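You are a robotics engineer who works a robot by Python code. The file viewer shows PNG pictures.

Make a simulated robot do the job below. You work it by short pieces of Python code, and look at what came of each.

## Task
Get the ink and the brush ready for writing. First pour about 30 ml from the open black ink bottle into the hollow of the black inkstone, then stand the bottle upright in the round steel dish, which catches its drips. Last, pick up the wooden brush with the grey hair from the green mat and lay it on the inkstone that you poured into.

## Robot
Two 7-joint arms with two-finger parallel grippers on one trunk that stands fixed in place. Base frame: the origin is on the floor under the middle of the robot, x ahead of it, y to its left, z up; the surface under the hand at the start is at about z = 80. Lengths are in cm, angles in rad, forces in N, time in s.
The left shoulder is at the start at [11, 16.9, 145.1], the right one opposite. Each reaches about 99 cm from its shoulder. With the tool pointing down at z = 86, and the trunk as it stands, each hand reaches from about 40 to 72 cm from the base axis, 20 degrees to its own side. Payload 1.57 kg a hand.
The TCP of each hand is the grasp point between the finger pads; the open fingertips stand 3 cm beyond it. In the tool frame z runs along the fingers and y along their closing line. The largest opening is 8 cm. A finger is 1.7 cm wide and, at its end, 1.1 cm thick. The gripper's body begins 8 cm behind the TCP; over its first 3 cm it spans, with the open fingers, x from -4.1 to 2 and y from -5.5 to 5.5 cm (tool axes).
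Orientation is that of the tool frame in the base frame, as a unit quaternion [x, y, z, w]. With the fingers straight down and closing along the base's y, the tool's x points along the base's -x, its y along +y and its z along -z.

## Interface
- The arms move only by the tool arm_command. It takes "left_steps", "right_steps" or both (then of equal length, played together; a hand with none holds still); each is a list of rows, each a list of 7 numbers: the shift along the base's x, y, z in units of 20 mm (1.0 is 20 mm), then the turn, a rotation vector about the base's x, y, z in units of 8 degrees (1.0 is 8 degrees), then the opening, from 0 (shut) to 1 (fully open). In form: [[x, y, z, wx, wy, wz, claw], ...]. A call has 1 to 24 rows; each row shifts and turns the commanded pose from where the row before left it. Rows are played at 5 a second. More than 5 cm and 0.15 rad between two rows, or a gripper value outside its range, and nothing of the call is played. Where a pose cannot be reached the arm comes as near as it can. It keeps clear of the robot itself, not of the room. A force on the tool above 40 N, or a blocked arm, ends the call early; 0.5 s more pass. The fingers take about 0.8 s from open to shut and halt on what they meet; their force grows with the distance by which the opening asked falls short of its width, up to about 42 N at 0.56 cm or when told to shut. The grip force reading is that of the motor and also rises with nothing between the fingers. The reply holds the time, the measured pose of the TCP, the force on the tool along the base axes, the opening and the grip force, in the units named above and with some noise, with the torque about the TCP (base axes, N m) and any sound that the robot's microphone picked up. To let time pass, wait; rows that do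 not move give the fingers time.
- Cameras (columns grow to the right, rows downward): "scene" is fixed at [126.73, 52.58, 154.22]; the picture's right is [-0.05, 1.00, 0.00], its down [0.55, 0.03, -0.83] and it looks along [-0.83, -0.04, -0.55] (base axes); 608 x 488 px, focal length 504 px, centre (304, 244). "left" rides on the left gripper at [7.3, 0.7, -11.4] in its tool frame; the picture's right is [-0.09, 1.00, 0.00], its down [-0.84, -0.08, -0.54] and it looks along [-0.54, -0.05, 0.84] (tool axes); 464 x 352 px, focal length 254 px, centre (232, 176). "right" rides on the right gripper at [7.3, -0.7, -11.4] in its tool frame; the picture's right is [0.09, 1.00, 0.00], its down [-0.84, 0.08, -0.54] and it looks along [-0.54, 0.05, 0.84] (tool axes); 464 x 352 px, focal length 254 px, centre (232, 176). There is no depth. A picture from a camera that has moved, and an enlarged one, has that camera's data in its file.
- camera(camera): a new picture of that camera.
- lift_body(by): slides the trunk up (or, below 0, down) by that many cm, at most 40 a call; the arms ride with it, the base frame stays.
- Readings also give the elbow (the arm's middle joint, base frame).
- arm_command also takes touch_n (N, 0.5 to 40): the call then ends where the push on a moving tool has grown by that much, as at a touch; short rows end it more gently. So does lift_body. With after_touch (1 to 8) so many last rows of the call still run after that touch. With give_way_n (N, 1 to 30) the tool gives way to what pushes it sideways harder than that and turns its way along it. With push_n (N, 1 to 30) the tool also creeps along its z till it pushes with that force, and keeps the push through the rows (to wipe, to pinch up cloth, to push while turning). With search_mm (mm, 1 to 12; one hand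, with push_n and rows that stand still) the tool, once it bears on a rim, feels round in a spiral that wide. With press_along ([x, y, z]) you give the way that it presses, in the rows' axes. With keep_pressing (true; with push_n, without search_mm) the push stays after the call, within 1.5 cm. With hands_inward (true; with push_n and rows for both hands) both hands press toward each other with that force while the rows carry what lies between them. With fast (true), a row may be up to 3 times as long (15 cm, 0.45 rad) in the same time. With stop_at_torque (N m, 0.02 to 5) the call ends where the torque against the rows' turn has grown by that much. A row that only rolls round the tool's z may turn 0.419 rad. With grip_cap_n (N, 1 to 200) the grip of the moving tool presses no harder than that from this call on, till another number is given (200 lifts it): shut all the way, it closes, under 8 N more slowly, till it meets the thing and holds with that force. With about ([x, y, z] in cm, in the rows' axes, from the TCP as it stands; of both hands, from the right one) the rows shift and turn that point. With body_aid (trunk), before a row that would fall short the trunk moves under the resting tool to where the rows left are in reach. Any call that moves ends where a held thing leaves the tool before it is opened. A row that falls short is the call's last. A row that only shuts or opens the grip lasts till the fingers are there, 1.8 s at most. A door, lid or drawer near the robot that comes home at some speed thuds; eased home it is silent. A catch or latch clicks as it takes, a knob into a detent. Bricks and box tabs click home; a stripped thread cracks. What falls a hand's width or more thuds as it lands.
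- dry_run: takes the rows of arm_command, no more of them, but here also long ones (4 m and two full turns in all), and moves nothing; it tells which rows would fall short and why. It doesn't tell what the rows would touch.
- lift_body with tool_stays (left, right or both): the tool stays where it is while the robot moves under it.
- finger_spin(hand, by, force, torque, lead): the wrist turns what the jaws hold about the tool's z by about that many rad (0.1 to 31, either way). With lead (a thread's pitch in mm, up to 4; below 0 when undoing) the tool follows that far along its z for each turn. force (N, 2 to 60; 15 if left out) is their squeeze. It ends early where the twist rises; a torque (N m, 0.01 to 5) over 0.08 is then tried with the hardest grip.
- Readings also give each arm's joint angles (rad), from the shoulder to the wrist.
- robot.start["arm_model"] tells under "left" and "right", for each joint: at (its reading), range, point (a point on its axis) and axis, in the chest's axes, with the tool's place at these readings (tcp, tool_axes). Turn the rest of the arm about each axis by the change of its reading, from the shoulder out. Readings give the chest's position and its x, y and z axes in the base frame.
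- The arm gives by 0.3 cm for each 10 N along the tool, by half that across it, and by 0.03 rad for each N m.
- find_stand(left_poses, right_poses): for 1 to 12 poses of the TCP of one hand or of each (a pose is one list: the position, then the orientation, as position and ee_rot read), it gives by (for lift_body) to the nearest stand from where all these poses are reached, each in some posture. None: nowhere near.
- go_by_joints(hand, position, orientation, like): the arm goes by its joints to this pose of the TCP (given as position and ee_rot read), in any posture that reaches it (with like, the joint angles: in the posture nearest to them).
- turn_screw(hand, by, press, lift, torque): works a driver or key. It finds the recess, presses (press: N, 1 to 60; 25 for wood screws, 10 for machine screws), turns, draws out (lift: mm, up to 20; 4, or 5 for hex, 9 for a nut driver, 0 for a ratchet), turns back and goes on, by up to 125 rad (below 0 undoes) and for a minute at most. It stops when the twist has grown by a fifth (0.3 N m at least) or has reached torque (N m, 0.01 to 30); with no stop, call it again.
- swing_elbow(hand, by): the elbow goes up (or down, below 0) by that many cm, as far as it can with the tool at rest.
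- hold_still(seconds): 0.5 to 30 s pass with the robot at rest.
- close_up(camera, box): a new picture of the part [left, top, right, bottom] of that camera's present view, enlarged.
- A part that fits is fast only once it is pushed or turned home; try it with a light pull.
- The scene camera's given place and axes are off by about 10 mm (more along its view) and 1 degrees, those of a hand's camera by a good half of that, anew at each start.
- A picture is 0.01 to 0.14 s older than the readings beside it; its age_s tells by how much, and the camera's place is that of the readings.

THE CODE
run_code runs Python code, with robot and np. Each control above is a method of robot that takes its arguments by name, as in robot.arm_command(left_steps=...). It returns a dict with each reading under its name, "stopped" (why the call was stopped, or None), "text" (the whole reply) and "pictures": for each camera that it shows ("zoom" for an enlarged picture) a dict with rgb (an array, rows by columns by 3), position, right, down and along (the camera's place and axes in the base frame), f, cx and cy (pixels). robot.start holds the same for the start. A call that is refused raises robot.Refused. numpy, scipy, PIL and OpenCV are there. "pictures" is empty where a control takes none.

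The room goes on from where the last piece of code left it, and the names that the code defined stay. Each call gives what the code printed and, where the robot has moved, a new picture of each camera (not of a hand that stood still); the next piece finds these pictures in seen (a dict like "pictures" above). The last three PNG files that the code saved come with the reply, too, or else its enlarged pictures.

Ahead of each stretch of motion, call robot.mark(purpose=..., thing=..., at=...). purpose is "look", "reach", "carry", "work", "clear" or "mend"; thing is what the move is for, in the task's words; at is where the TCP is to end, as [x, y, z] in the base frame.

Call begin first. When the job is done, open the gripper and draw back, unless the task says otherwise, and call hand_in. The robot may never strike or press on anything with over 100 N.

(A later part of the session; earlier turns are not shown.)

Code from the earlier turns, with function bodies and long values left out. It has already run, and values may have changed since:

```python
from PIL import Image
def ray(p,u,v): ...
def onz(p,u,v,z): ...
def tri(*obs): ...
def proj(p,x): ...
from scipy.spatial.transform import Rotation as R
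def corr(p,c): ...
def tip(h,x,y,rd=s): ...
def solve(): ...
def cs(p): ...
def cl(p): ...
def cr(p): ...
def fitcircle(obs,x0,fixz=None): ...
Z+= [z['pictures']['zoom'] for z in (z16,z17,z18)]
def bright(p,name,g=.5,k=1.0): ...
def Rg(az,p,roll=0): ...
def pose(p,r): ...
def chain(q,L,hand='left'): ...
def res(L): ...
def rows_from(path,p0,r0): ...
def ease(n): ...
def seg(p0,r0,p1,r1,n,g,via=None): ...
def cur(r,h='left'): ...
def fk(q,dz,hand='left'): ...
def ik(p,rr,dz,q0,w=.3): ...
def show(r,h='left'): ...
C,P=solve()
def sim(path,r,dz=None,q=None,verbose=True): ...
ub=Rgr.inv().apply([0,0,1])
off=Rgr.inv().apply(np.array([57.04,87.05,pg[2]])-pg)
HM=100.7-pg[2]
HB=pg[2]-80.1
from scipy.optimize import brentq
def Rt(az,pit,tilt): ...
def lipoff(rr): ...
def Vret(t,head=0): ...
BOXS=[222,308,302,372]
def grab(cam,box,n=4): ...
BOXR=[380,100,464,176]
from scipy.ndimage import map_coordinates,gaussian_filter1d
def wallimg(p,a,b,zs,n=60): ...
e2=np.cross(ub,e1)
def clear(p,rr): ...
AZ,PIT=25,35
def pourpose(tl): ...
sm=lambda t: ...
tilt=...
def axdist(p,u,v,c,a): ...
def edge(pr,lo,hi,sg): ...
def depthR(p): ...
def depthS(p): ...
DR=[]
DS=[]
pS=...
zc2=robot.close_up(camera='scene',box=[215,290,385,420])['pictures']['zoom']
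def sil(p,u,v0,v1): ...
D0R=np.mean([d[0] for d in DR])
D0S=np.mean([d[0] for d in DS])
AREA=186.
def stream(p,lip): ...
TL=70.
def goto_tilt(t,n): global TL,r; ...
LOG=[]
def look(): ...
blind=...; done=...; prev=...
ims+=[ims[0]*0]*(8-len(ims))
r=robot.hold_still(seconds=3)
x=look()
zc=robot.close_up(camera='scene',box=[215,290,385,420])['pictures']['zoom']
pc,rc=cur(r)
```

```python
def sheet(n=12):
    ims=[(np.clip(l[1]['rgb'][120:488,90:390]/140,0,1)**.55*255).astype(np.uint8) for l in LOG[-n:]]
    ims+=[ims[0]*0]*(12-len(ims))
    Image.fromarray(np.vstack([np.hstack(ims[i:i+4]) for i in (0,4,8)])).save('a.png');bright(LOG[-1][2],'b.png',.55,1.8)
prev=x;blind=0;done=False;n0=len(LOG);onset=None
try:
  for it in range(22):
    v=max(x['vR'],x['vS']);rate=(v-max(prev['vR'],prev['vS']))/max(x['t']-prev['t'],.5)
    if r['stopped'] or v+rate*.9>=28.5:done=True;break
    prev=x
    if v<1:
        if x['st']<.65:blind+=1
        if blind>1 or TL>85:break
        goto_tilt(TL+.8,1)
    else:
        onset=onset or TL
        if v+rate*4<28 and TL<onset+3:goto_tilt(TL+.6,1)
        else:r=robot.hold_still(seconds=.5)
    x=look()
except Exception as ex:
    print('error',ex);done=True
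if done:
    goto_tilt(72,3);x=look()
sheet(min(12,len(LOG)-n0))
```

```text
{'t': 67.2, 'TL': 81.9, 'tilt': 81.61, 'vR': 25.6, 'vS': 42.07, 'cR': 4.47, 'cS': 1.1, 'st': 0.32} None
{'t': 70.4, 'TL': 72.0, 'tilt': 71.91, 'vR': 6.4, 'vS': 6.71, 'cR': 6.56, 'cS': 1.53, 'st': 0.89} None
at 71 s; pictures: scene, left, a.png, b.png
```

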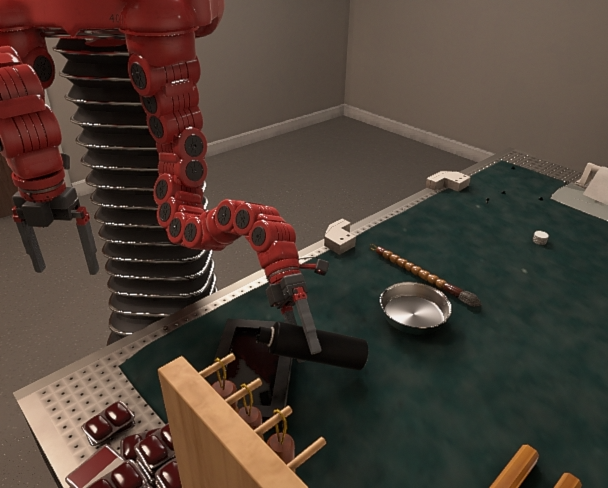

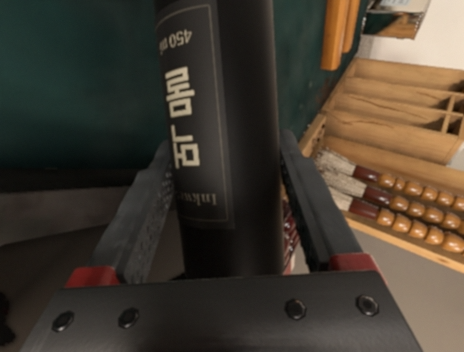

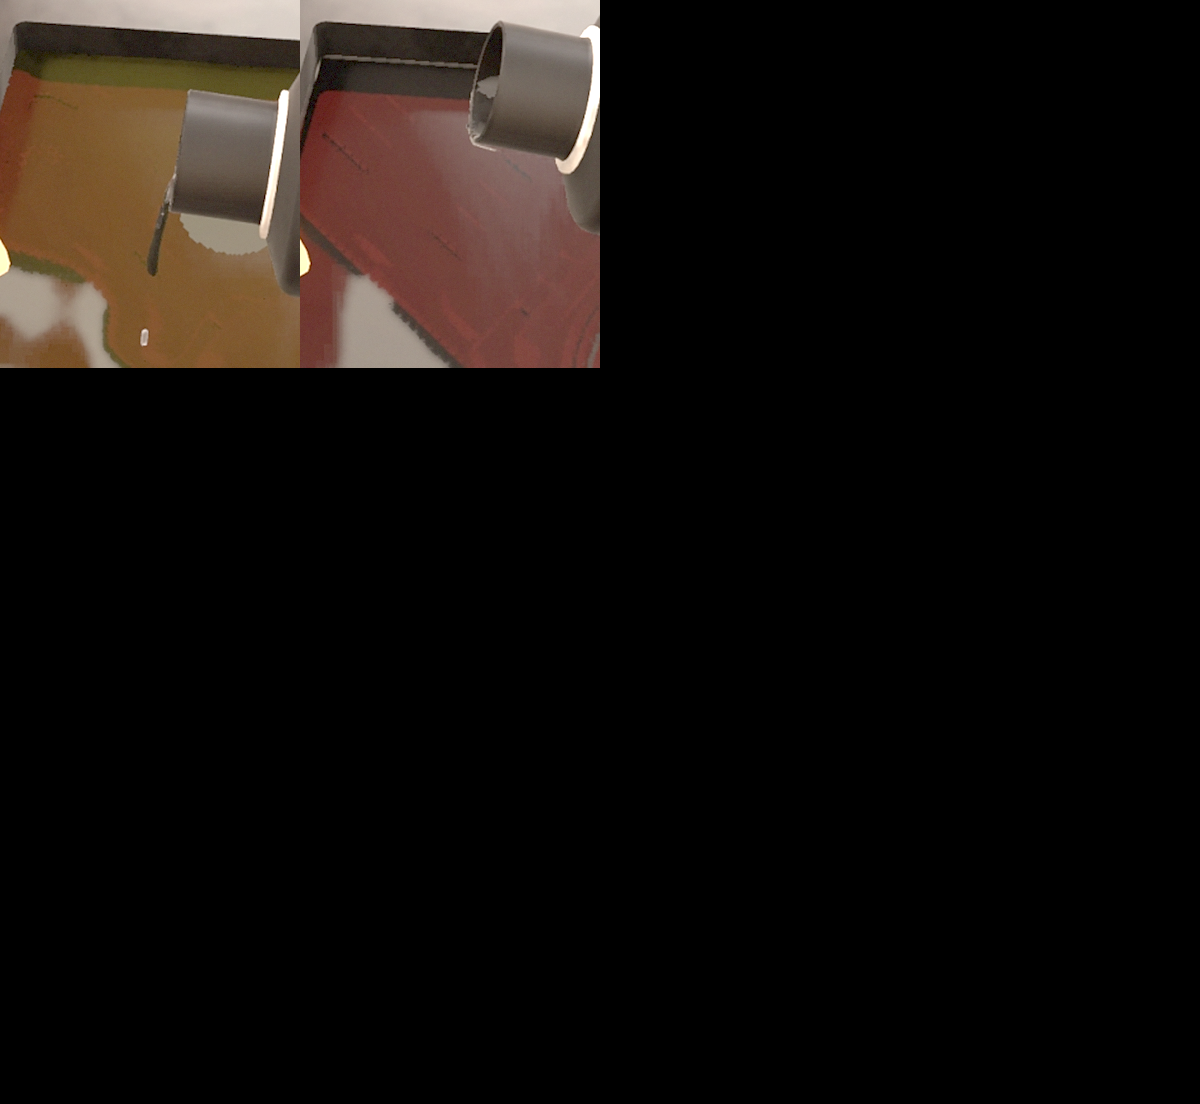

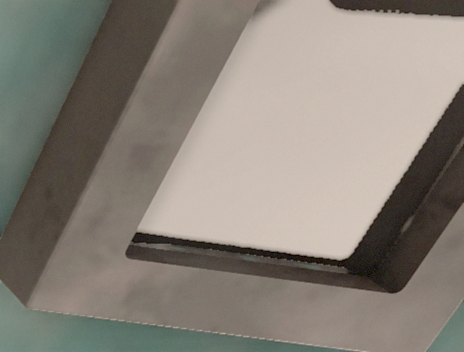

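```python
bright(LOG[-2][2],'a.png',.55,1.8)
r=robot.hold_still(seconds=8);show(r);x=look()
zc=robot.close_up(camera='scene',box=[215,290,385,420])['pictures']['zoom'];bright(zc,'b.png',.6,1.5)
bright(LOG[-1][1],'c.png',.55,1.8)
```

```text
t 79.3 stop None p [57.63 51.11 88.08] z [ 0.75  0.34 -0.57] y [0.46 0.35 0.82] F [-0.6, -0.6, -2.9] [0.04, 0.03, -3.57] T [-0.13, -0.01, -0.01] open 5.94 24.6
  q [ 0.89  0.08 -0.26  0.51 -0.04 -0.48 -2.03] dz -12.13 elbow [30.25, 27.38, 93.73] lowest link [26.36 23.11 92.31] fk err [-0.43 -0.04  0.15] right [59.52, 11.25, 106.72]
{'t': 79.3, 'TL': 72.0, 'tilt': 71.91, 'vR': 6.66, 'vS': 6.46, 'cR': 6.02, 'cS': 1.51, 'st': 0.89} None
at 80 s; pictures: scene, a.png, b.png, c.png
```

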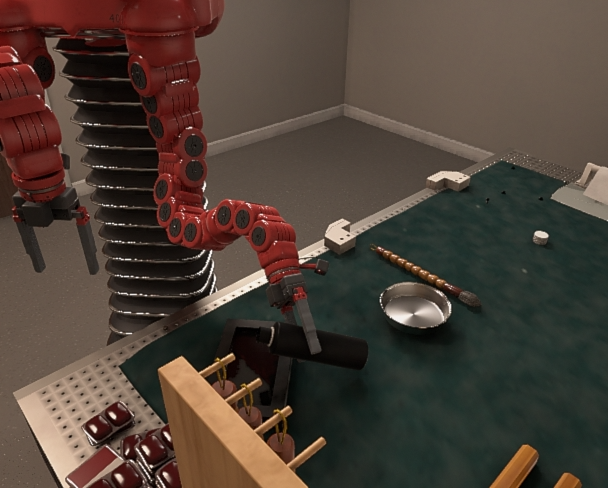

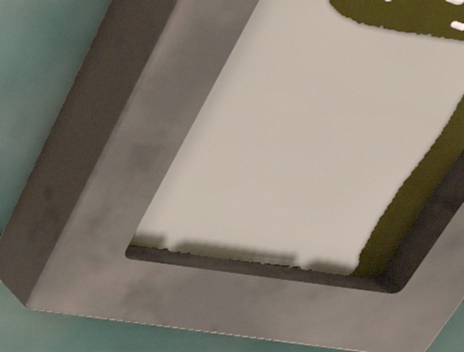

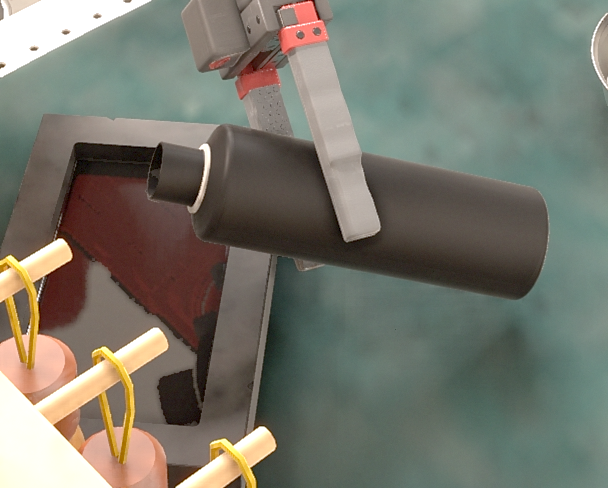

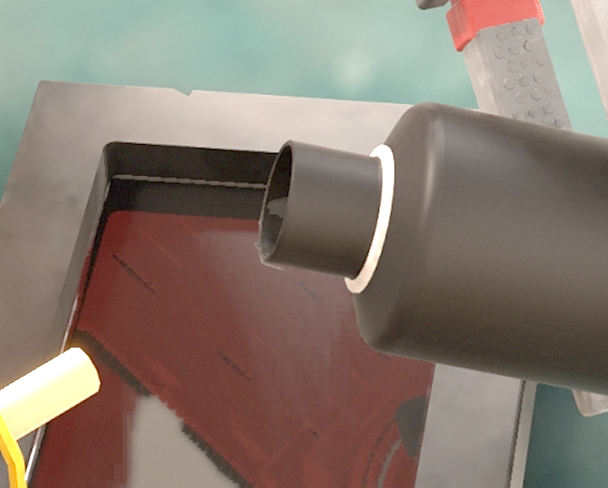

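```python
def goto_tilt(t,n):
    global TL,r
    ts=TL+(t-TL)*(sm(np.arange(1,n+1)/n))
    a_=pourpose(TL);r=robot.arm_command(left_steps=rows_from([pourpose(x)+(0,) for x in ts],*a_));TL=t
def strip(ps,name='a.png'):
    ims=[(np.clip(p['rgb'][120:488,90:390]/140,0,1)**.55*255).astype(np.uint8) for p in ps]
    Image.fromarray(np.hstack(ims)).save(name)
goto_tilt(82.5,9);print(r['t'],tilt(r));ps=[]
for i in range(2):
    ps.append(robot.close_up(camera='scene',box=BOXS)['pictures']['zoom'])
    r=robot.hold_still(seconds=.5);print(r['t'],tilt(r),r['left_mean force'])
ps.append(robot.close_up(camera='scene',box=BOXS)['pictures']['zoom'])
strip(ps);print([round((D0S-depthS(p)[0])*AREA,1) for p in ps])
```

```text
82.4 82.11606933748806
83.6 82.11606933748806 [-0.05, 0.25, -3.3]
84.9 82.26881785380426 [0.32, 0.07, -3.35]
[np.float64(40.9), np.float64(25.6), np.float64(26.9)]
at 86 s; pictures: scene, left, a.png
```

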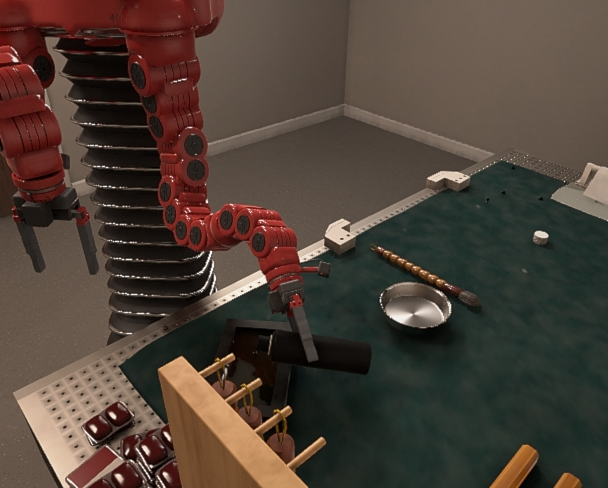

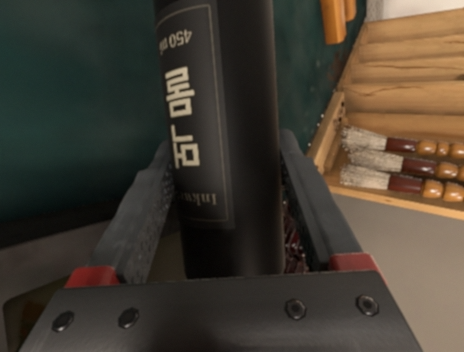

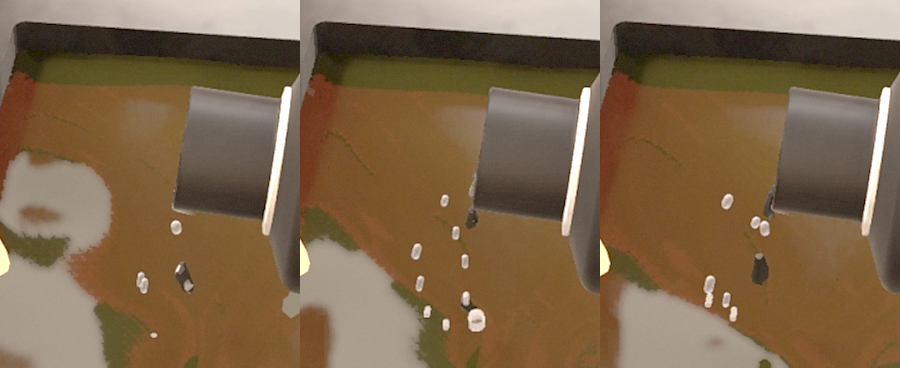

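```python
ps=[robot.close_up(camera='scene',box=BOXS)['pictures']['zoom']]
r=robot.hold_still(seconds=3);print(r['t'],tilt(r),r['left_mean force'])
x=look();ps.append(LOG[-1][1]);strip(ps);bright(LOG[-1][2],'b.png',.55,1.8);print([round((D0S-depthS(p)[0])*AREA,1) for p in ps])
```

```text
92.8 82.26881785380426 [-0.04, 0.06, -3.18]
{'t': 92.8, 'TL': 82.5, 'tilt': 82.27, 'vR': 27.4, 'vS': 27.39, 'cR': 5.69, 'cS': 1.5, 'st': 0.74} None
[np.float64(27.4), np.float64(27.4)]
at 93 s; pictures: scene, a.png, b.png
```

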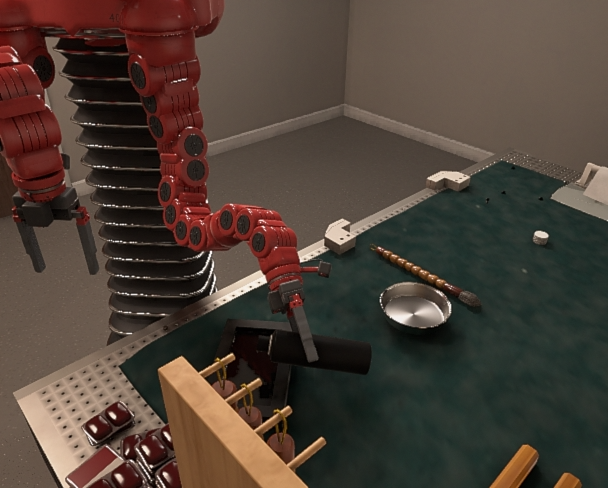

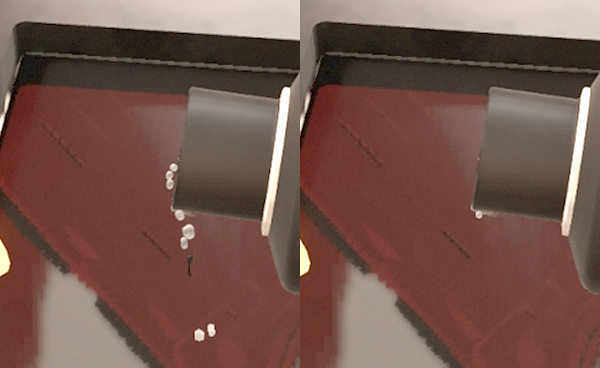

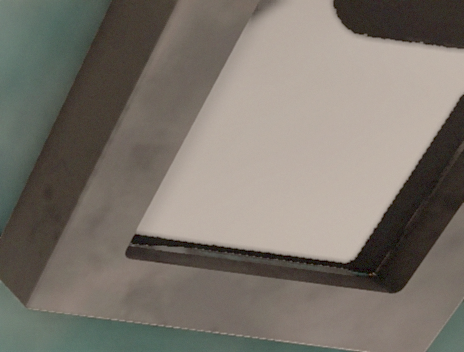

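```python
r=robot.hold_still(seconds=25);print(r['t'],tilt(r),r['left_mean force'],r['right_mean force'])
x=look()
zc=robot.close_up(camera='scene',box=[205,300,345,430])['pictures']['zoom'];bright(zc,'a.png',.6,1.5)
```

```text
117.8 82.26881785380426 [0.04, -0.03, -3.35] [0.01, 0.0, -0.01]
{'t': 117.8, 'TL': 82.5, 'tilt': 82.27, 'vR': 31.69, 'vS': 31.3, 'cR': 6.36, 'cS': 1.5, 'st': 0.79} None
at 118 s; pictures: scene, a.png
```

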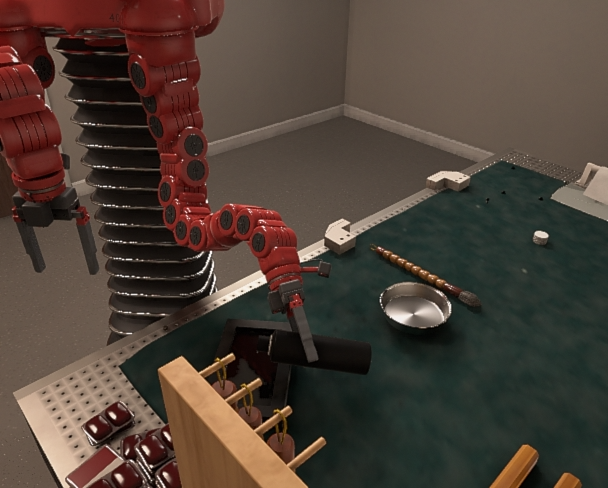

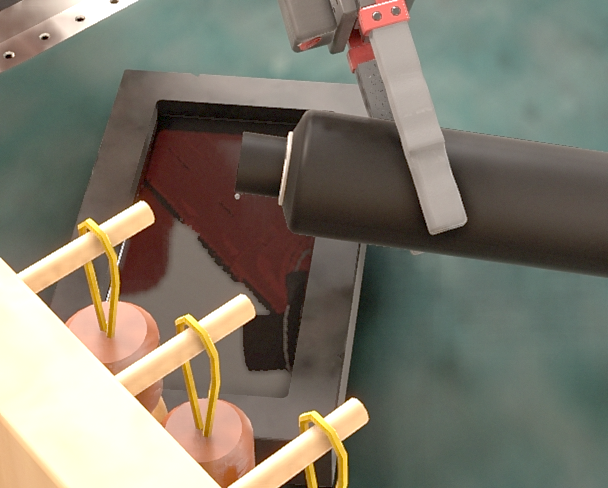

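```python
pa,Ra=pourpose(TL);pha=brentq(lambda ph:Rg(AZ,PIT,ph).apply(ub)[2]-np.cos(np.radians(TL)),0,170)
pd=np.array([40.85,73.9,98.]);path=[]
for t in np.arange(1,25)/24:
    a_=sm(np.clip((t-.25)/.75,0,1));b_=sm(np.clip(t/.75,0,1))
    pp=pa+np.array([-2.5,-2,0])*sm(min(1,t/.4))*(1-a_)+(pd-pa)*a_;pp[2]=pa[2]+(99-pa[2])*sm(min(1,t/.65))-1*sm(np.clip((t-.75)/.25,0,1))
    path.append((pp,Rg(AZ+(58-AZ)*a_,PIT+(22-PIT)*b_,pha*(1-b_)),0))
cm=np.array([clear(pp,rr) for pp,rr,_ in path[:14]]).min(0);print(cm)
robot.mark(purpose='carry',thing='open black ink bottle to the round steel dish',at=[40.85,73.9,93])
if cm.min()>1.2:
    r=robot.arm_command(left_steps=rows_from(path,pa,Ra))
else:goto_tilt(70,4)
show(r)
zc=robot.close_up(camera='scene',box=[350,180,500,345])['pictures']['zoom']
pc,rc=cur(r);print(tilt(r),proj(cs(zc),pc+rc.apply(off+ub*HM)),proj(cs(zc),pc+rc.apply(off-ub*HB)))
x=look();bright(zc,'a.png',.7,1.3)
e2=robot.close_up(camera='scene',box=[205,300,385,430])['pictures']['zoom'];bright(e2,'b.png',.6,1.5)
```

```text
[1.64 2.42 1.93 2.86]
Traceback (most recent call last):
  File "code33", line 11, in <module>
    r=robot.arm_command(left_steps=rows_from(path,pa,Ra))
Refused: row 9 steps farther than a row can; nothing moved
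at 118 s; pictures: scene
```

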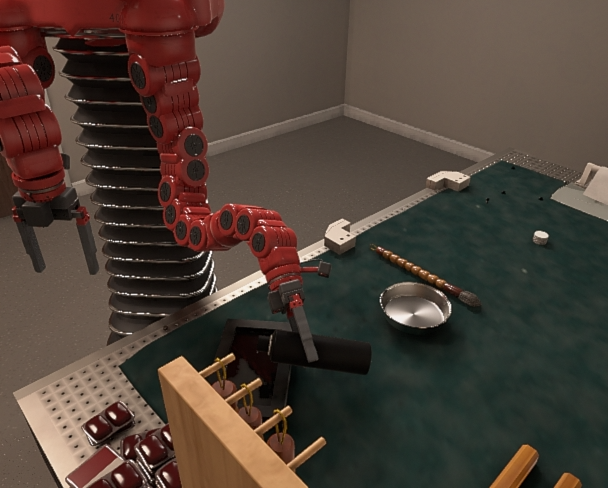

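```python
path=[]
for t in np.arange(1,25)/24:
    a_=sm(np.clip((t-.25)/.75,0,1));tt=np.clip(t/.85,0,1);b_=.65*sm(tt)+.35*tt
    pp=pa+np.array([-2.5,-2,0])*sm(min(1,t/.4))*(1-a_)+(pd-pa)*a_;tz=min(1,t/.65);pp[2]=pa[2]+(99-pa[2])*(.7*sm(tz)+.3*tz)-1*sm(np.clip((t-.75)/.25,0,1))
    path.append((pp,Rg(AZ+(58-AZ)*a_,PIT+(22-PIT)*b_,pha*(1-b_)),0))
cm=np.array([clear(pp,rr) for pp,rr,_ in path[:14]]).min(0);rows=rows_from(path,pa,Ra);mx=np.linalg.norm(np.array(rows)[:,3:6],axis=1).max();print(cm,mx)
if cm.min()>1.2 and mx<1.07:
    r=robot.arm_command(left_steps=rows)
else:goto_tilt(70,4)
show(r)
zc=robot.close_up(camera='scene',box=[350,180,500,345])['pictures']['zoom']
pc,rc=cur(r);print(tilt(r),proj(cs(zc),pc+rc.apply(off+ub*HM)),proj(cs(zc),pc+rc.apply(off-ub*HB)))
x=look();bright(zc,'a.png',.7,1.3)
e2=robot.close_up(camera='scene',box=[205,300,385,430])['pictures']['zoom'];bright(e2,'b.png',.6,1.5)
```

```text
[1.7  2.61 2.14 2.87] 0.9498127952963973
t 123.8 stop None p [40.57 73.85 97.92] z [ 0.49  0.79 -0.37] y [-0.85  0.53  0.  ] F [-0.1, -0.2, -3.1] None T [-0.01, 0.01, -0.01] open 5.94 23.7
  q [ 1.46  0.12 -0.51  0.46 -0.38 -0.37 -0.7 ] dz -12.09 elbow [29.06, 35.8, 100.12] lowest link [27.49 30.57 98.63] fk err [-0.43 -0.11  0.4 ] right [59.52, 11.26, 106.72]
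0.7638245303677162 [319.75  93.73] [280.68 343.63]
{'t': 123.8, 'TL': 82.5, 'tilt': 0.76, 'vR': 31.76, 'vS': 31.13, 'cR': 5.75, 'cS': 1.18, 'st': nan} None
at 124 s; pictures: scene, left, a.png, b.png
```

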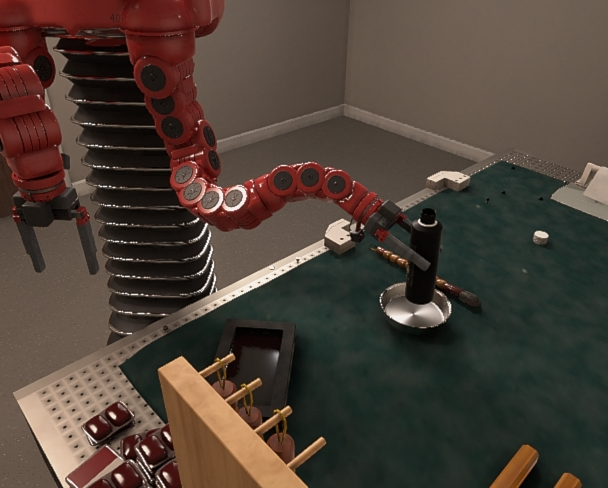

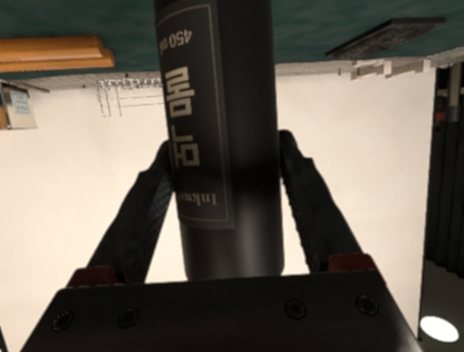

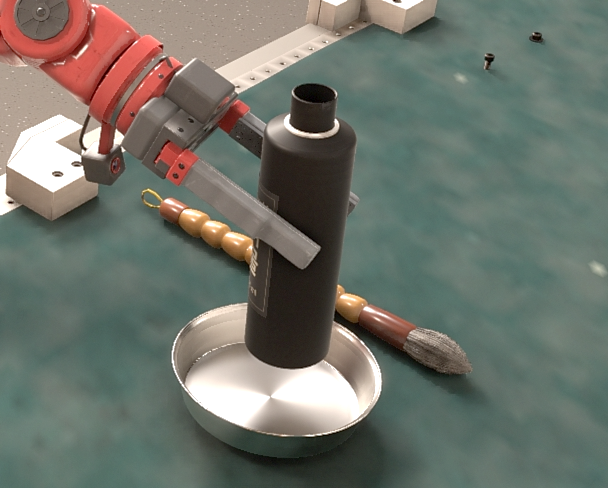

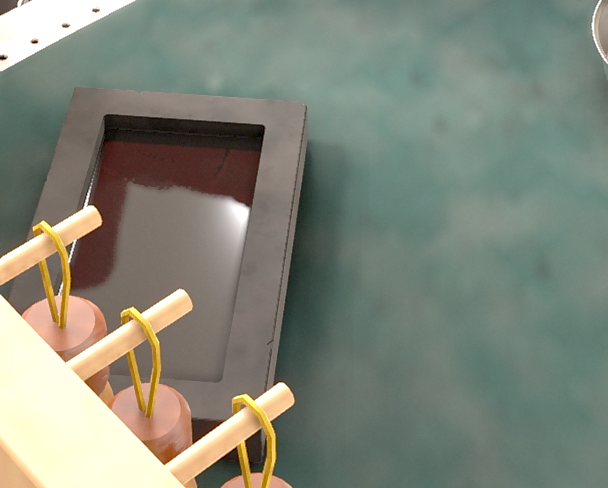

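```python
zb2=robot.close_up(camera='scene',box=[385,200,465,310])['pictures']['zoom'];bright(zb2,'a.png',.7,1.3)
pz=cs(zb2);g=zb2['rgb'].astype(float);obs=[]
for h in (-10.5,-10,2,3,4):
    c_=proj(pz,pc+rc.apply(off+ub*h));v_=int(round(c_[1]));w_=2.97*pz['f']/((pc-pz['position'])@pz['along'])
    for sg in (-1,1):
        u0=int(c_[0]+sg*w_-16);pr=g[v_-1:v_+2,u0:u0+32,1].mean(0);i=np.argmax(gaussian_filter1d(np.log(pr+5),1,order=1)*sg)
        obs.append((h,sg,u0+i,v_,round(axdist(pz,u0+i,v_,pc,np.array([0,0,1.])),2)))
print(obs);print(rc.apply(ub))
```

```text
[(-10.5, -1, np.int64(215), 405, np.float64(-2.37)), (-10.5, 1, np.int64(345), 405, np.float64(3.56)), (-10, -1, np.int64(216), 396, np.float64(-2.39)), (-10, 1, np.int64(346), 396, np.float64(3.53)), (2, -1, np.int64(236), 184, np.float64(-2.96)), (2, 1, np.int64(374), 184, np.float64(2.96)), (3, -1, np.int64(239), 165, np.float64(-2.95)), (3, 1, np.int64(376), 165, np.float64(2.89)), (4, -1, np.int64(234), 146, np.float64(-3.29)), (4, 1, np.int64(378), 146, np.float64(2.82))]
[-0.   -0.01  1.  ]
at 124 s; pictures: a.png
```

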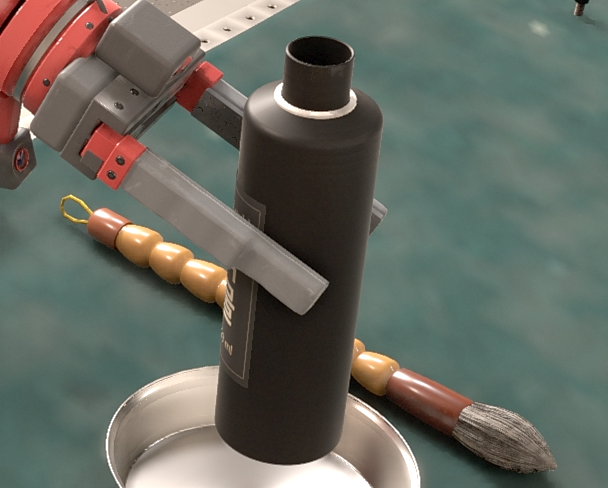

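```python
p0,r0=cur(r)
Rd=R.from_rotvec(r0.apply([0,1,0])*np.radians(2.85))*r0;print(Rd.apply([0,0,1]))
p1=np.array([40.8,73.85,93.7])
rows=rows_from(seg(p0,r0,p1,Rd,6,0),p0,r0)+[[0,0,-.06,0,0,0,0]]*18
r=robot.arm_command(left_steps=rows,touch_n=2.5);show(r);print(r['text'][:300])
zb2=robot.close_up(camera='scene',box=[360,215,480,340])['pictures']['zoom'];bright(zb2,'a.png',.7,1.3)
```

```text
[ 0.48  0.77 -0.41]
t 127.2 stop stopped in row 12 (left hand): the force on the tool changed by as much as was asked; the commanded pose now lies on the row's line, as far along as the tool got p [40.79 73.84 93.31] z [ 0.48  0.77 -0.41] y [-0.85  0.53  0.  ] F [-0.7, 0.5, -0.9] None T [0.02, -0.01, -0.01] open 5.94 24.5
  q [ 1.5   0.11 -0.48  0.43 -0.34 -0.35 -0.68] dz -11.99 elbow [28.24, 35.78, 97.92] lowest link [26.58 30.45 97.22] fk err [-0.33 -0.07  0.41] right [59.5, 11.25, 106.74]
t: 127.2
left_position: [40.79, 73.84, 93.31]
left_ee_rot: [-0.408, 0.735, 0.264, 0.473]
left_force: [-0.7, 0.5, -0.9]
left_ft_torque: [0.02, -0.01, -0.01]
left_opening: 5.94
left_gripper_force: 24.5
left_joint angles: [1.504, 0.108, -0.482, 0.433, -0.335, -0.346, -0.682]
left_elbow: [28.24, 35.78,
at 127 s; pictures: scene, left, a.png
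```

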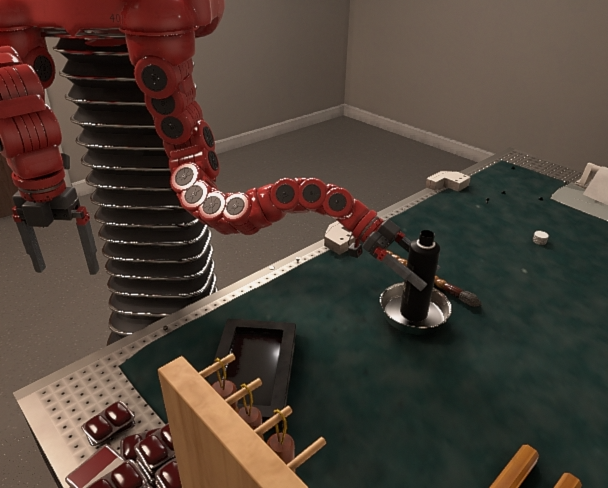

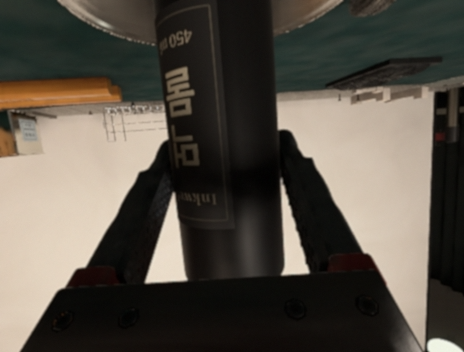

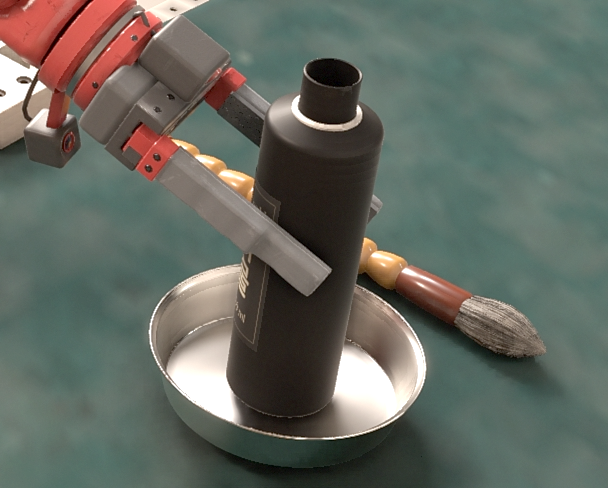

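```python
beads=[onz(cs(Z[3]),*q_,81.12) for q_ in [(112,102),(152,123),(182,138),(212,154),(241,170),(268,185),(301,203),(336,221),(369,239),(451,281)]]
print([(b_[:2],round(np.linalg.norm(b_-beads[0]),1)) for b_ in beads])
bd=beads[-1]-beads[0];bd/=np.linalg.norm(bd);BAZ=np.degrees(np.arctan2(bd[1],bd[0]));print(BAZ)
gp=(beads[5]+beads[6])/2
BOT=np.array([40.9,73.95])
def dbot(X):
    X=np.atleast_2d(X);h=np.maximum(np.linalg.norm(X[:,:2]-BOT,axis=1)-3,0);return np.hypot(h,np.maximum(X[:,2]-102.1,0)).min()
def hand_pts(g):
    return np.array([[x,sg*(4*g+y),z] for sg in(-1,1) for x in(-.85,.85) for z in np.arange(-8,3.1,1) for y in(0,1.3)]+[[x,y,z] for x in(-4.1,-1,2) for y in(-6,-3,0,3,6) for z in(-8,-11,-15)]+[[x,y,z] for x in (6,10) for y in(-2,3) for z in(-11,-15)])
p0,r0=cur(r)
for BP in (70,73,76):
    RB=Rg(BAZ,BP);zB=RB.apply([0,0,1]);tz=80.15+3*np.sin(np.radians(BP))+.85*np.cos(np.radians(BP))
    PB=gp+zB*(tz-gp[2])/zB[2];PBpre=PB-zB*7
    back=p0-r0.apply([0,0,9.5])+[0,0,1]
    path=[(p0,r0,.85),(p0,r0,1),(p0,r0,1)]
    for t in np.arange(1,22)/21:
        a_=sm(min(1,t/.42));b_=sm(np.clip((t-.27)/.73,0,1))
        path.append((p0+(back-p0)*a_+(PBpre-back)*b_,R.from_rotvec((RB*r0.inv()).as_rotvec()*b_)*r0,1-.38*sm(np.clip((t-.45)/.4,0,1))))
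    q=np.array(r['left_joint angles']);da=[]
    for pp,rr,g_ in path:
        q,e_=ik(pp,rr,-12,q);da.append(dbot(fk(q,-12)[0][:-1]))
    print(BP,PB,'hand-bottle',np.round([dbot(pp+rr.apply(hand_pts(g_))) for pp,rr,g_ in path[2:]],1),'arm',min(da))
    q,_,_=sim(path+seg(PBpre,RB,PB,RB,5,.6),r)
    uu=np.array([.23,.97,0]);print('margin',3-ik(PB+3*uu,RB,-12,q,.01)[1],robot.dry_run(left_steps=rows_from(path[3::2]+seg(PBpre,RB,PB,RB,5,.6),p0,r0))['text'][:200])
```

```text
[(array([16.07, 68.09]), np.float64(0.0)), (array([18.29, 70.43]), np.float64(3.2)), (array([19.83, 72.15]), np.float64(5.5)), (array([21.44, 73.82]), np.float64(7.9)), (array([23.03, 75.39]), np.float64(10.1)), (array([24.48, 76.83]), np.float64(12.1)), (array([26.19, 78.55]), np.float64(14.6)), (array([27.85, 80.34]), np.float64(17.0)), (array([29.47, 81.98]), np.float64(19.3)), (array([33.1 , 85.94]), np.float64(24.7))]
46.34096119316132
70 [24.8  77.12 83.26] hand-bottle [1.  1.  1.  1.  1.  1.6 2.4 3.  3.3 3.2 2.9 3.  3.2 3.7 4.7 5.9 7.1 8.3
 9.1 9.5 9.7 9.8] arm 11.26636076463266
sim end q [ 1.88  0.31 -0.34  0.23 -0.2  -0.55 -0.6 ] low [26.57 30.45 97.14] err 0.0
margin 2.9998593380976013 every row is in reach
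73 [24.88 77.21 83.27] hand-bottle [1.  1.  1.  1.  1.  1.6 2.4 3.  3.3 3.1 2.9 2.8 3.  3.6 4.5 5.7 6.9 8.1
 8.4 8.7 9.  9.1] arm 11.26636076463266
sim end q [ 1.86  0.34 -0.33  0.2  -0.18 -0.55 -0.56] low [26.57 30.45 97.14] err 0.0
margin 2.9997869555766563 every row is in reach
76 [24.97 77.3  83.27] hand-bottle [1.  1.  1.  1.  1.  1.6 2.4 3.  3.3 3.1 2.8 2.7 2.9 3.4 4.3 5.5 6.7 7.4
 7.7 8.  8.3 8.4] arm 11.26636076463266
sim end q [ 1.84  0.36 -0.31  0.17 -0.15 -0.54 -0.52] low [26.57 30.45 97.14] err 0.0
margin 2.9998096866377697 every row is in reach
at 127 s; pictures: scene
```

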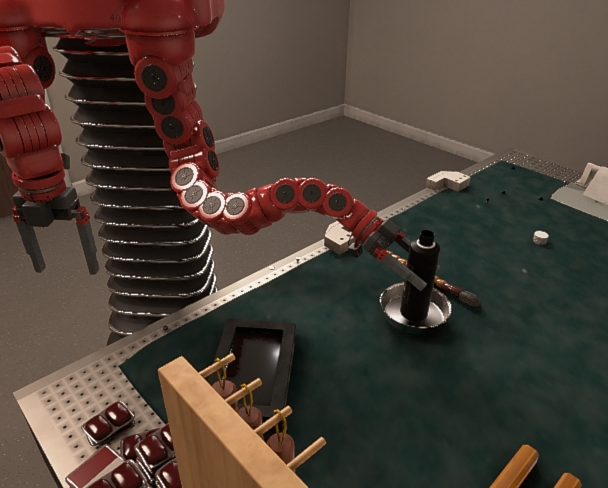

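```python
back=p0-r0.apply([0,0,9])+[0,0,.5]
robot.mark(purpose='clear',thing='open black ink bottle',at=back.tolist())
r=robot.arm_command(left_steps=[[0,0,0,0,0,0,1]]+rows_from(seg(p0,r0,back,r0,7,1),p0,r0));show(r)
p0,r0=cur(r)
path=[(pp,rr,1-.38*sm(np.clip((i/13-.2)/.6,0,1))) for i,(pp,rr,_) in enumerate(seg(p0,r0,PBpre,RB,14,1,via=(p0+PBpre)/2+[-2,-1,2]))]
dm=min(dbot(pp+rr.apply(hand_pts(g_))) for pp,rr,g_ in path);print(dm)
if dm>2 and not r['stopped']:
    robot.mark(purpose='reach',thing='wooden brush with the grey hair',at=PB.tolist())
    r=robot.arm_command(left_steps=rows_from(path,p0,r0));show(r)
    zl=robot.close_up(camera='left',box=[80,0,380,280])['pictures']['zoom']
    print([proj(cl(zl),b_) for b_ in beads],proj(cl(zl),gp))
```

```text
t 129.5 stop None p [36.53 66.74 97.6 ] z [ 0.48  0.77 -0.41] y [-0.85  0.53  0.  ] F [-0.2, 0.3, 0.4] None T [0.01, 0.0, -0.01] open 8.01 0.0
  q [ 1.21  0.07 -0.47  0.59 -0.39 -0.46 -0.77] dz -11.99 elbow [28.99, 30.61, 99.35] lowest link [27.65 25.32 97.11] fk err [-0.45  0.01  0.04] right [59.5, 11.24, 106.74]
3.0490705955249844
t 132.7 stop None p [23.75 76.26 90.15] z [ 0.16  0.17 -0.97] y [-0.73  0.69  0.  ] F [0.3, -0.6, -0.5] None T [0.04, -0.01, 0.02] open 4.99 0.0
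  q [ 1.99  0.37 -0.43  0.21 -0.25 -0.62 -0.51] dz -11.93 elbow [15.03, 53.2, 110.37] lowest link [ 11.55  42.61 108.09] fk err [-0.32 -0.12  0.08] right [59.51, 11.24, 106.75]
[array([ 193.61, -167.86]), array([207.1 , -53.32]), array([215.6,   7.5]), array([220.91,  57.13]), array([224.36,  96.56]), array([226.91, 127.16]), array([229.87, 158.12]), array([233.6 , 184.68]), array([235.6 , 206.48]), array([241.66, 247.51])] [228.45 143.28]
at 133 s; pictures: scene, left, 196_zoom.png
```

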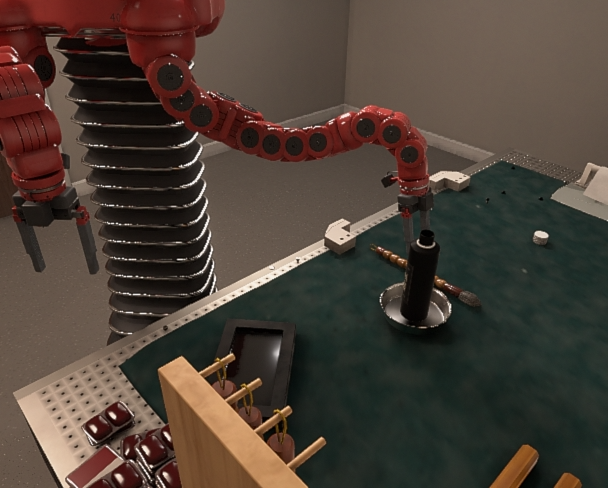

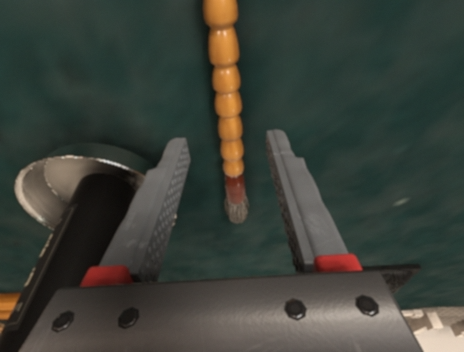

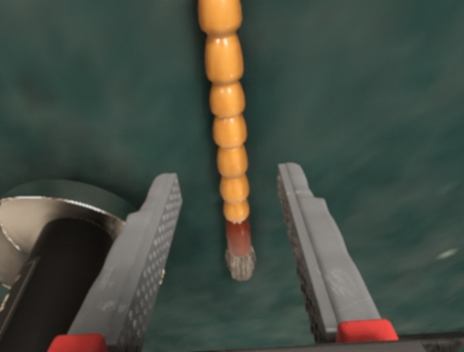

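```python
gp2=onz(cl(zl),231,145,81.1);print(gp,gp2)
p0,r0=cur(r);PB2=PB+np.r_[(gp2-gp)[:2]*.8,0]
path=[(p0+(PB2-p0)*t,RB,.62) for t in (.08,.2,.33,.46,.59,.71,.81,.89,.94,.975,1)]
r=robot.arm_command(left_steps=rows_from(path,p0,r0),touch_n=3.5);show(r)
if cur(r)[0][2]<83.7:
    r=robot.arm_command(left_steps=[[0,0,0,0,0,0,0]]*2,grip_cap_n=18);show(r)
zl2=robot.close_up(camera='left',box=[110,20,350,250])['pictures']['zoom']
zs2=robot.close_up(camera='scene',box=[360,215,490,320])['pictures']['zoom']
```

```text
[25.34 77.69 81.12] [25.34 77.91 81.1 ]
t 136.7 stop stopped in row 11 (left hand): the force on the tool changed by as much as was asked; the commanded pose now lies on the row's line, as far along as the tool got p [25.17 77.47 83.44] z [ 0.17  0.18 -0.97] y [-0.72  0.69 -0.  ] F [-0.1, -0.8, 1.6] None T [0.05, -0.01, 0.01] open 4.99 0.1
  q [ 1.93  0.38 -0.36  0.14 -0.17 -0.52 -0.49] dz -11.93 elbow [15.16, 54.03, 107.7] lowest link [ 21.03  73.62 104.4 ] fk err [-0.51  0.05  0.19] right [59.5, 11.24, 106.74]
t 139.1 stop None p [25.02 77.34 83.26] z [ 0.17  0.18 -0.97] y [-0.72  0.69  0.  ] F [0.3, -0.5, 1.9] [0.16, -0.07, 1.12] T [0.07, 0.0, -0.01] open 1.88 14.9
  q [ 1.93  0.38 -0.36  0.14 -0.17 -0.53 -0.5 ] dz -11.93 elbow [15.23, 54.19, 107.86] lowest link [ 21.07  73.5  104.32] fk err [-0.3  -0.02  0.28] right [59.5, 11.22, 106.74]
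at 139 s; pictures: scene, left, 200_zoom.png, 201_zoom.png
```

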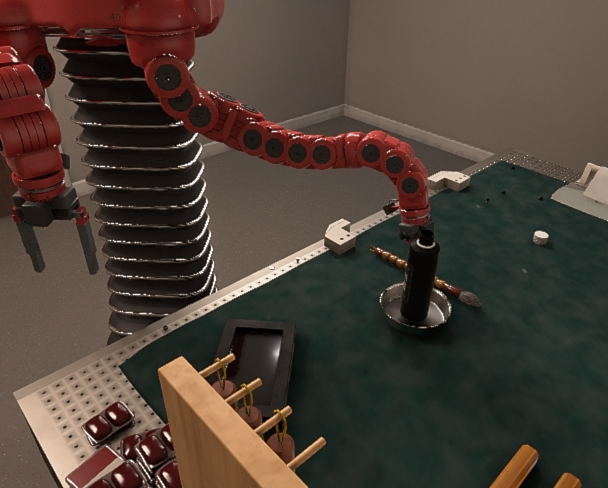

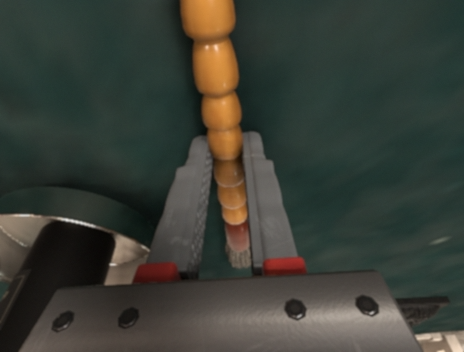

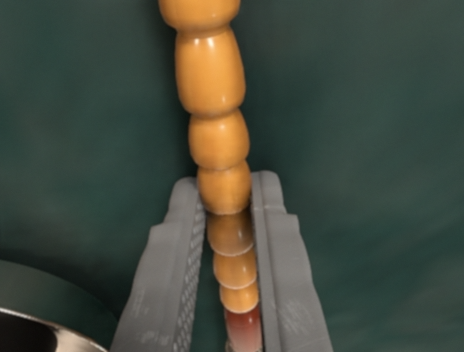

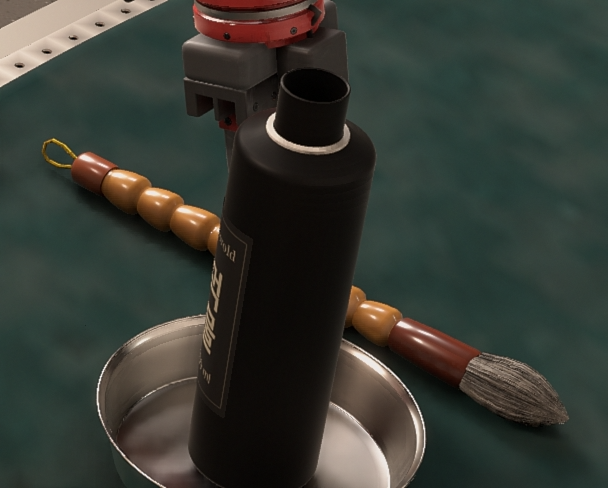

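```python
pb0,rb0=cur(r)
bl=np.array([rb0.inv().apply(beads[0]+bd*t_-pb0) for t_ in np.linspace(-2.5,30.2,34)])
gl=rb0.inv().apply(gp2-pb0)
RL=R.from_rotvec([0,0,np.radians(42-BAZ)])*rb0
SC=np.array([58.85,41.0])
PL=np.r_[SC+.6*np.array([np.cos(.733),np.sin(.733)]),84.15]-RL.apply(gl);print(PL)
from scipy.interpolate import CubicSpline
def spl(W,n):
    W=np.array(W,float);d_=np.r_[0,np.cumsum(np.linalg.norm(np.diff(W,axis=0),axis=1))];f=CubicSpline(d_/d_[-1],W,bc_type='natural')
    t=np.arange(1,n+1)/n;t=.25*t+.75*sm(t);return f(t),t
cands={'around':[pb0,pb0+[-.6,-1.5,4.5],[22.5,67,92.5],[23.5,56,94],[39,46,94],PL+[-3,1,6],PL+[0,0,2.5]],
'over':[pb0,pb0+[0,-1,8],[27,71,103],[35,65,108.5],[47,52,103],PL+[-1.5,1.5,7],PL+[0,0,2.5]]}
paths={}
for k,W in cands.items():
    X,t=spl(W,24);path=[(X[i],R.from_rotvec((RL*rb0.inv()).as_rotvec()*t[i])*rb0,0) for i in range(24)];paths[k]=path
    q=np.array(r['left_joint angles']);da=[];qs=[]
    for pp,rr,g_ in path:
        q,e_=ik(pp,rr,-12,q);da.append(dbot(fk(q,-12)[0][:-1]));qs.append(q)
    rows=rows_from(path,pb0,rb0)
    print(k,'brush-bottle',min(dbot(pp+rr.apply(bl)) for pp,rr,_ in path),'hand',min(dbot(pp+rr.apply(hand_pts(.25))) for pp,rr,_ in path),'arm',min(da),'step',2*np.linalg.norm(np.array(rows)[:,:3],axis=1).max())
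    print(np.min(qs,0),np.max(qs,0));sim(path,r);print(robot.dry_run(left_steps=rows)['text'])
```

```text
[58.94 40.85 86.31]
around brush-bottle 3.578350592570936 hand 7.275809412569055 arm 15.626169283057113 step 4.1411616217847405
[ 0.73  0.19 -0.63  0.15 -1.79 -0.68 -1.39] [ 2.06  0.37 -0.37  0.65 -0.19 -0.54 -0.02]
sim end q [ 0.97  0.22 -0.61  0.35 -1.08 -0.64 -0.02] low [ 19.34  27.41 103.57] err 3.79
left hand would fall short: row 16, 17, 19 (row 16: joint 3, 6 at its end (1 is at the shoulder); short by 3.1 cm and 0.017 rad; another posture of the arm reaches the last pose; with body_aid the robot looks for a place from which the rows are in reach)
over brush-bottle 2.6425931257023425 hand 6.97626546173611 arm 15.524312266585333 step 4.318761977272765
[ 0.92  0.22 -0.63  0.14 -1.25 -0.68 -0.5 ] [ 2.24  0.61 -0.37  0.41  0.3  -0.53  0.36]
sim end q [ 0.97  0.22 -0.61  0.34 -1.09 -0.64 -0.02] low [ 30.28  20.99 103.93] err 6.48
left hand would fall short: row 8, 9, 10, 11, 12, 13, 14, 15, 16, 17, 18, 19, 20, 21, 23 (row 8: joint 3, 6 at its end (1 is at the shoulder); short by 1.3 cm and 0.0 rad; another posture of the arm reaches the last pose; with body_aid the robot looks for a place from which the rows are in reach)
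at 139 s; pictures: scene
```

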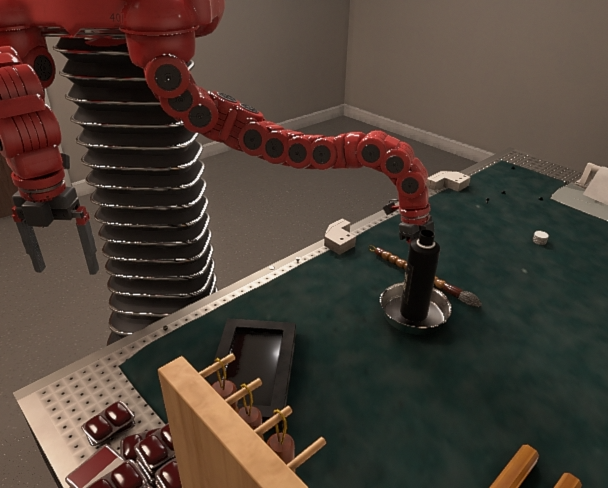

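```python
bb=onz(cs(zc),51,221,80);print('bracket foot',bb,[onz(cs(zc),50,189,z_) for z_ in (82,83,84)],onz(cs(zc),97,197,80))
def tryp(W,dz,lift=0,dp=0,RLx=None):
    RLx=RL if RLx is None else RLx
    X,t=spl(W,24);path=[]
    for i in range(24):
        rr=R.from_rotvec((RLx*rb0.inv()).as_rotvec()*t[i])*rb0*R.from_rotvec([0,-np.radians(dp)*np.sin(np.pi*t[i])**2,0]);path.append((X[i],rr,0))
    q=np.array(r['left_joint angles']);qs=[];em=0
    for pp,rr,g_ in path:
        q,e_=ik(pp,rr,dz,q);qs.append(q);em=max(em,e_)
    rows=rows_from(path,W[0],rb0)
    print('brush-bottle',round(min(dbot(pp+rr.apply(bl)) for pp,rr,_ in path),1),'brush low',round(min((pp+rr.apply(bl))[:,2].min() for pp,rr,_ in path[5:]),1),'err',round(em,2),np.min(qs,0),np.max(qs,0),np.abs(np.diff(qs,axis=0)).max())
    print('   ',robot.dry_run(left_steps=rows)['text'][:150]);return path
for zc_ in (89,90.5):
  for dp in (0,6):
    print(zc_,dp);tryp([pb0,pb0+[-.6,-1.5,3.5],[22.5,67,zc_],[23.5,56,zc_],[40,48.5,zc_+.3],PL+[-4,1.6,3.6],PL+[0,0,2.5]],-12,dp=dp)
for lf in (7,9):
    print('trunk',lf);z_=pb0[2]+lf;tryp([pb0+[0,0,lf],[22.5,67,z_],[23.5,56,z_],[40,48.5,z_],PL+[-4,1.6,3.6],PL+[0,0,0]],-12+lf)
```

```text
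bracket foot [17.22 58.18 80.  ] [array([15.15, 58.02, 82.  ]), array([16.68, 57.95, 83.  ]), array([18.22, 57.88, 84.  ])] [13.12 62.37 80.  ]
89 0
brush-bottle 3.7 brush low 86.7 err 1.5 [ 0.89  0.16 -0.63  0.16 -1.53 -0.68 -1.32] [ 1.95  0.37 -0.38  0.61 -0.19 -0.54 -0.02] 0.3068654600789197
    every row is in reach
89 6
brush-bottle 3.6 brush low 85.2 err 1.0 [ 0.85  0.16 -0.63  0.16 -1.48 -0.68 -1.38] [ 1.95  0.37 -0.38  0.65 -0.19 -0.54 -0.02] 0.30007874053753636
    every row is in reach
90.5 0
brush-bottle 3.7 brush low 86.7 err 2.33 [ 0.89  0.17 -0.63  0.16 -1.59 -0.68 -1.33] [ 2.    0.37 -0.38  0.62 -0.19 -0.54 -0.02] 0.3107827590798281
    every row is in reach
90.5 6
brush-bottle 3.6 brush low 86.7 err 1.79 [ 0.85  0.17 -0.63  0.16 -1.54 -0.68 -1.39] [ 1.97  0.37 -0.38  0.65 -0.19 -0.54 -0.02] 0.3086494735134133
    every row is in reach
trunk 7
brush-bottle 3.6 brush low 84.2 err 0.0 [ 0.96  0.1  -0.63  0.17 -1.32 -0.68 -1.23] [ 1.94  0.35 -0.38  0.6  -0.23 -0.54  0.05] 0.19664733844060844
    every row is in reach
trunk 9
brush-bottle 3.6 brush low 84.2 err 0.0 [ 0.98  0.1  -0.63  0.17 -1.32 -0.68 -1.23] [ 1.94  0.35 -0.38  0.6  -0.23 -0.52  0.08] 0.1951866830632628
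    every row is in reach
at 139 s; pictures: scene
```

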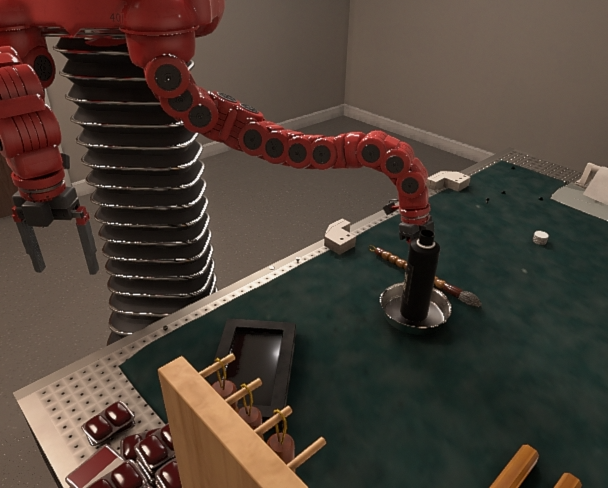

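```python
robot.mark(purpose='carry',thing='wooden brush with the grey hair',at=PL.tolist())
r=robot.lift_body(by=8);show(r)
zs3=robot.close_up(camera='scene',box=[360,195,500,305])['pictures']['zoom']
pc,rc=cur(r)
print([proj(cs(zs3),pc+rc.apply(rb0.inv().apply(X_-pb0))) for X_ in (beads[0],P['tip'])])
z_=pc[2];path=tryp([pc,[22.0,67,z_],[23.2,55.7,z_],[40,48.3,z_],PL+[-4,1.6,3.8],PL+[0,0,2]],-4)
print(robot.dry_run(left_steps=rows_from(path+[(PL-[0,0,.7],RL,0)],pc,rc)[:23]+[list(np.sum(np.array(rows_from(path+[(PL-[0,0,.7],RL,0)],pc,rc)[23:]),0))])['text'])
```

```text
t 140.8 stop None p [25.09 77.46 91.19] z [ 0.17  0.18 -0.97] y [-0.72  0.69 -0.  ] F [-0.9, -0.1, -0.4] None T [-0.01, 0.0, -0.01] open 1.88 14.9
  q [ 1.93  0.38 -0.36  0.14 -0.17 -0.53 -0.5 ] dz -4.02 elbow [14.65, 54.0, 115.61] lowest link [ 21.14  73.49 112.23] fk err [-0.25 -0.17  0.27] right [59.44, 11.23, 114.62]
[array([ 91.81, 131.26]), array([563.95, 360.25])]
brush-bottle 4.1 brush low 86.2 err 0.0 [ 0.97  0.1  -0.63  0.16 -1.33 -0.68 -1.25] [ 1.94  0.36 -0.38  0.6  -0.22 -0.54  0.04] 0.200583342594019
    every row is in reach
every row is in reach
at 141 s; pictures: scene, right, left, 214_zoom.png
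```

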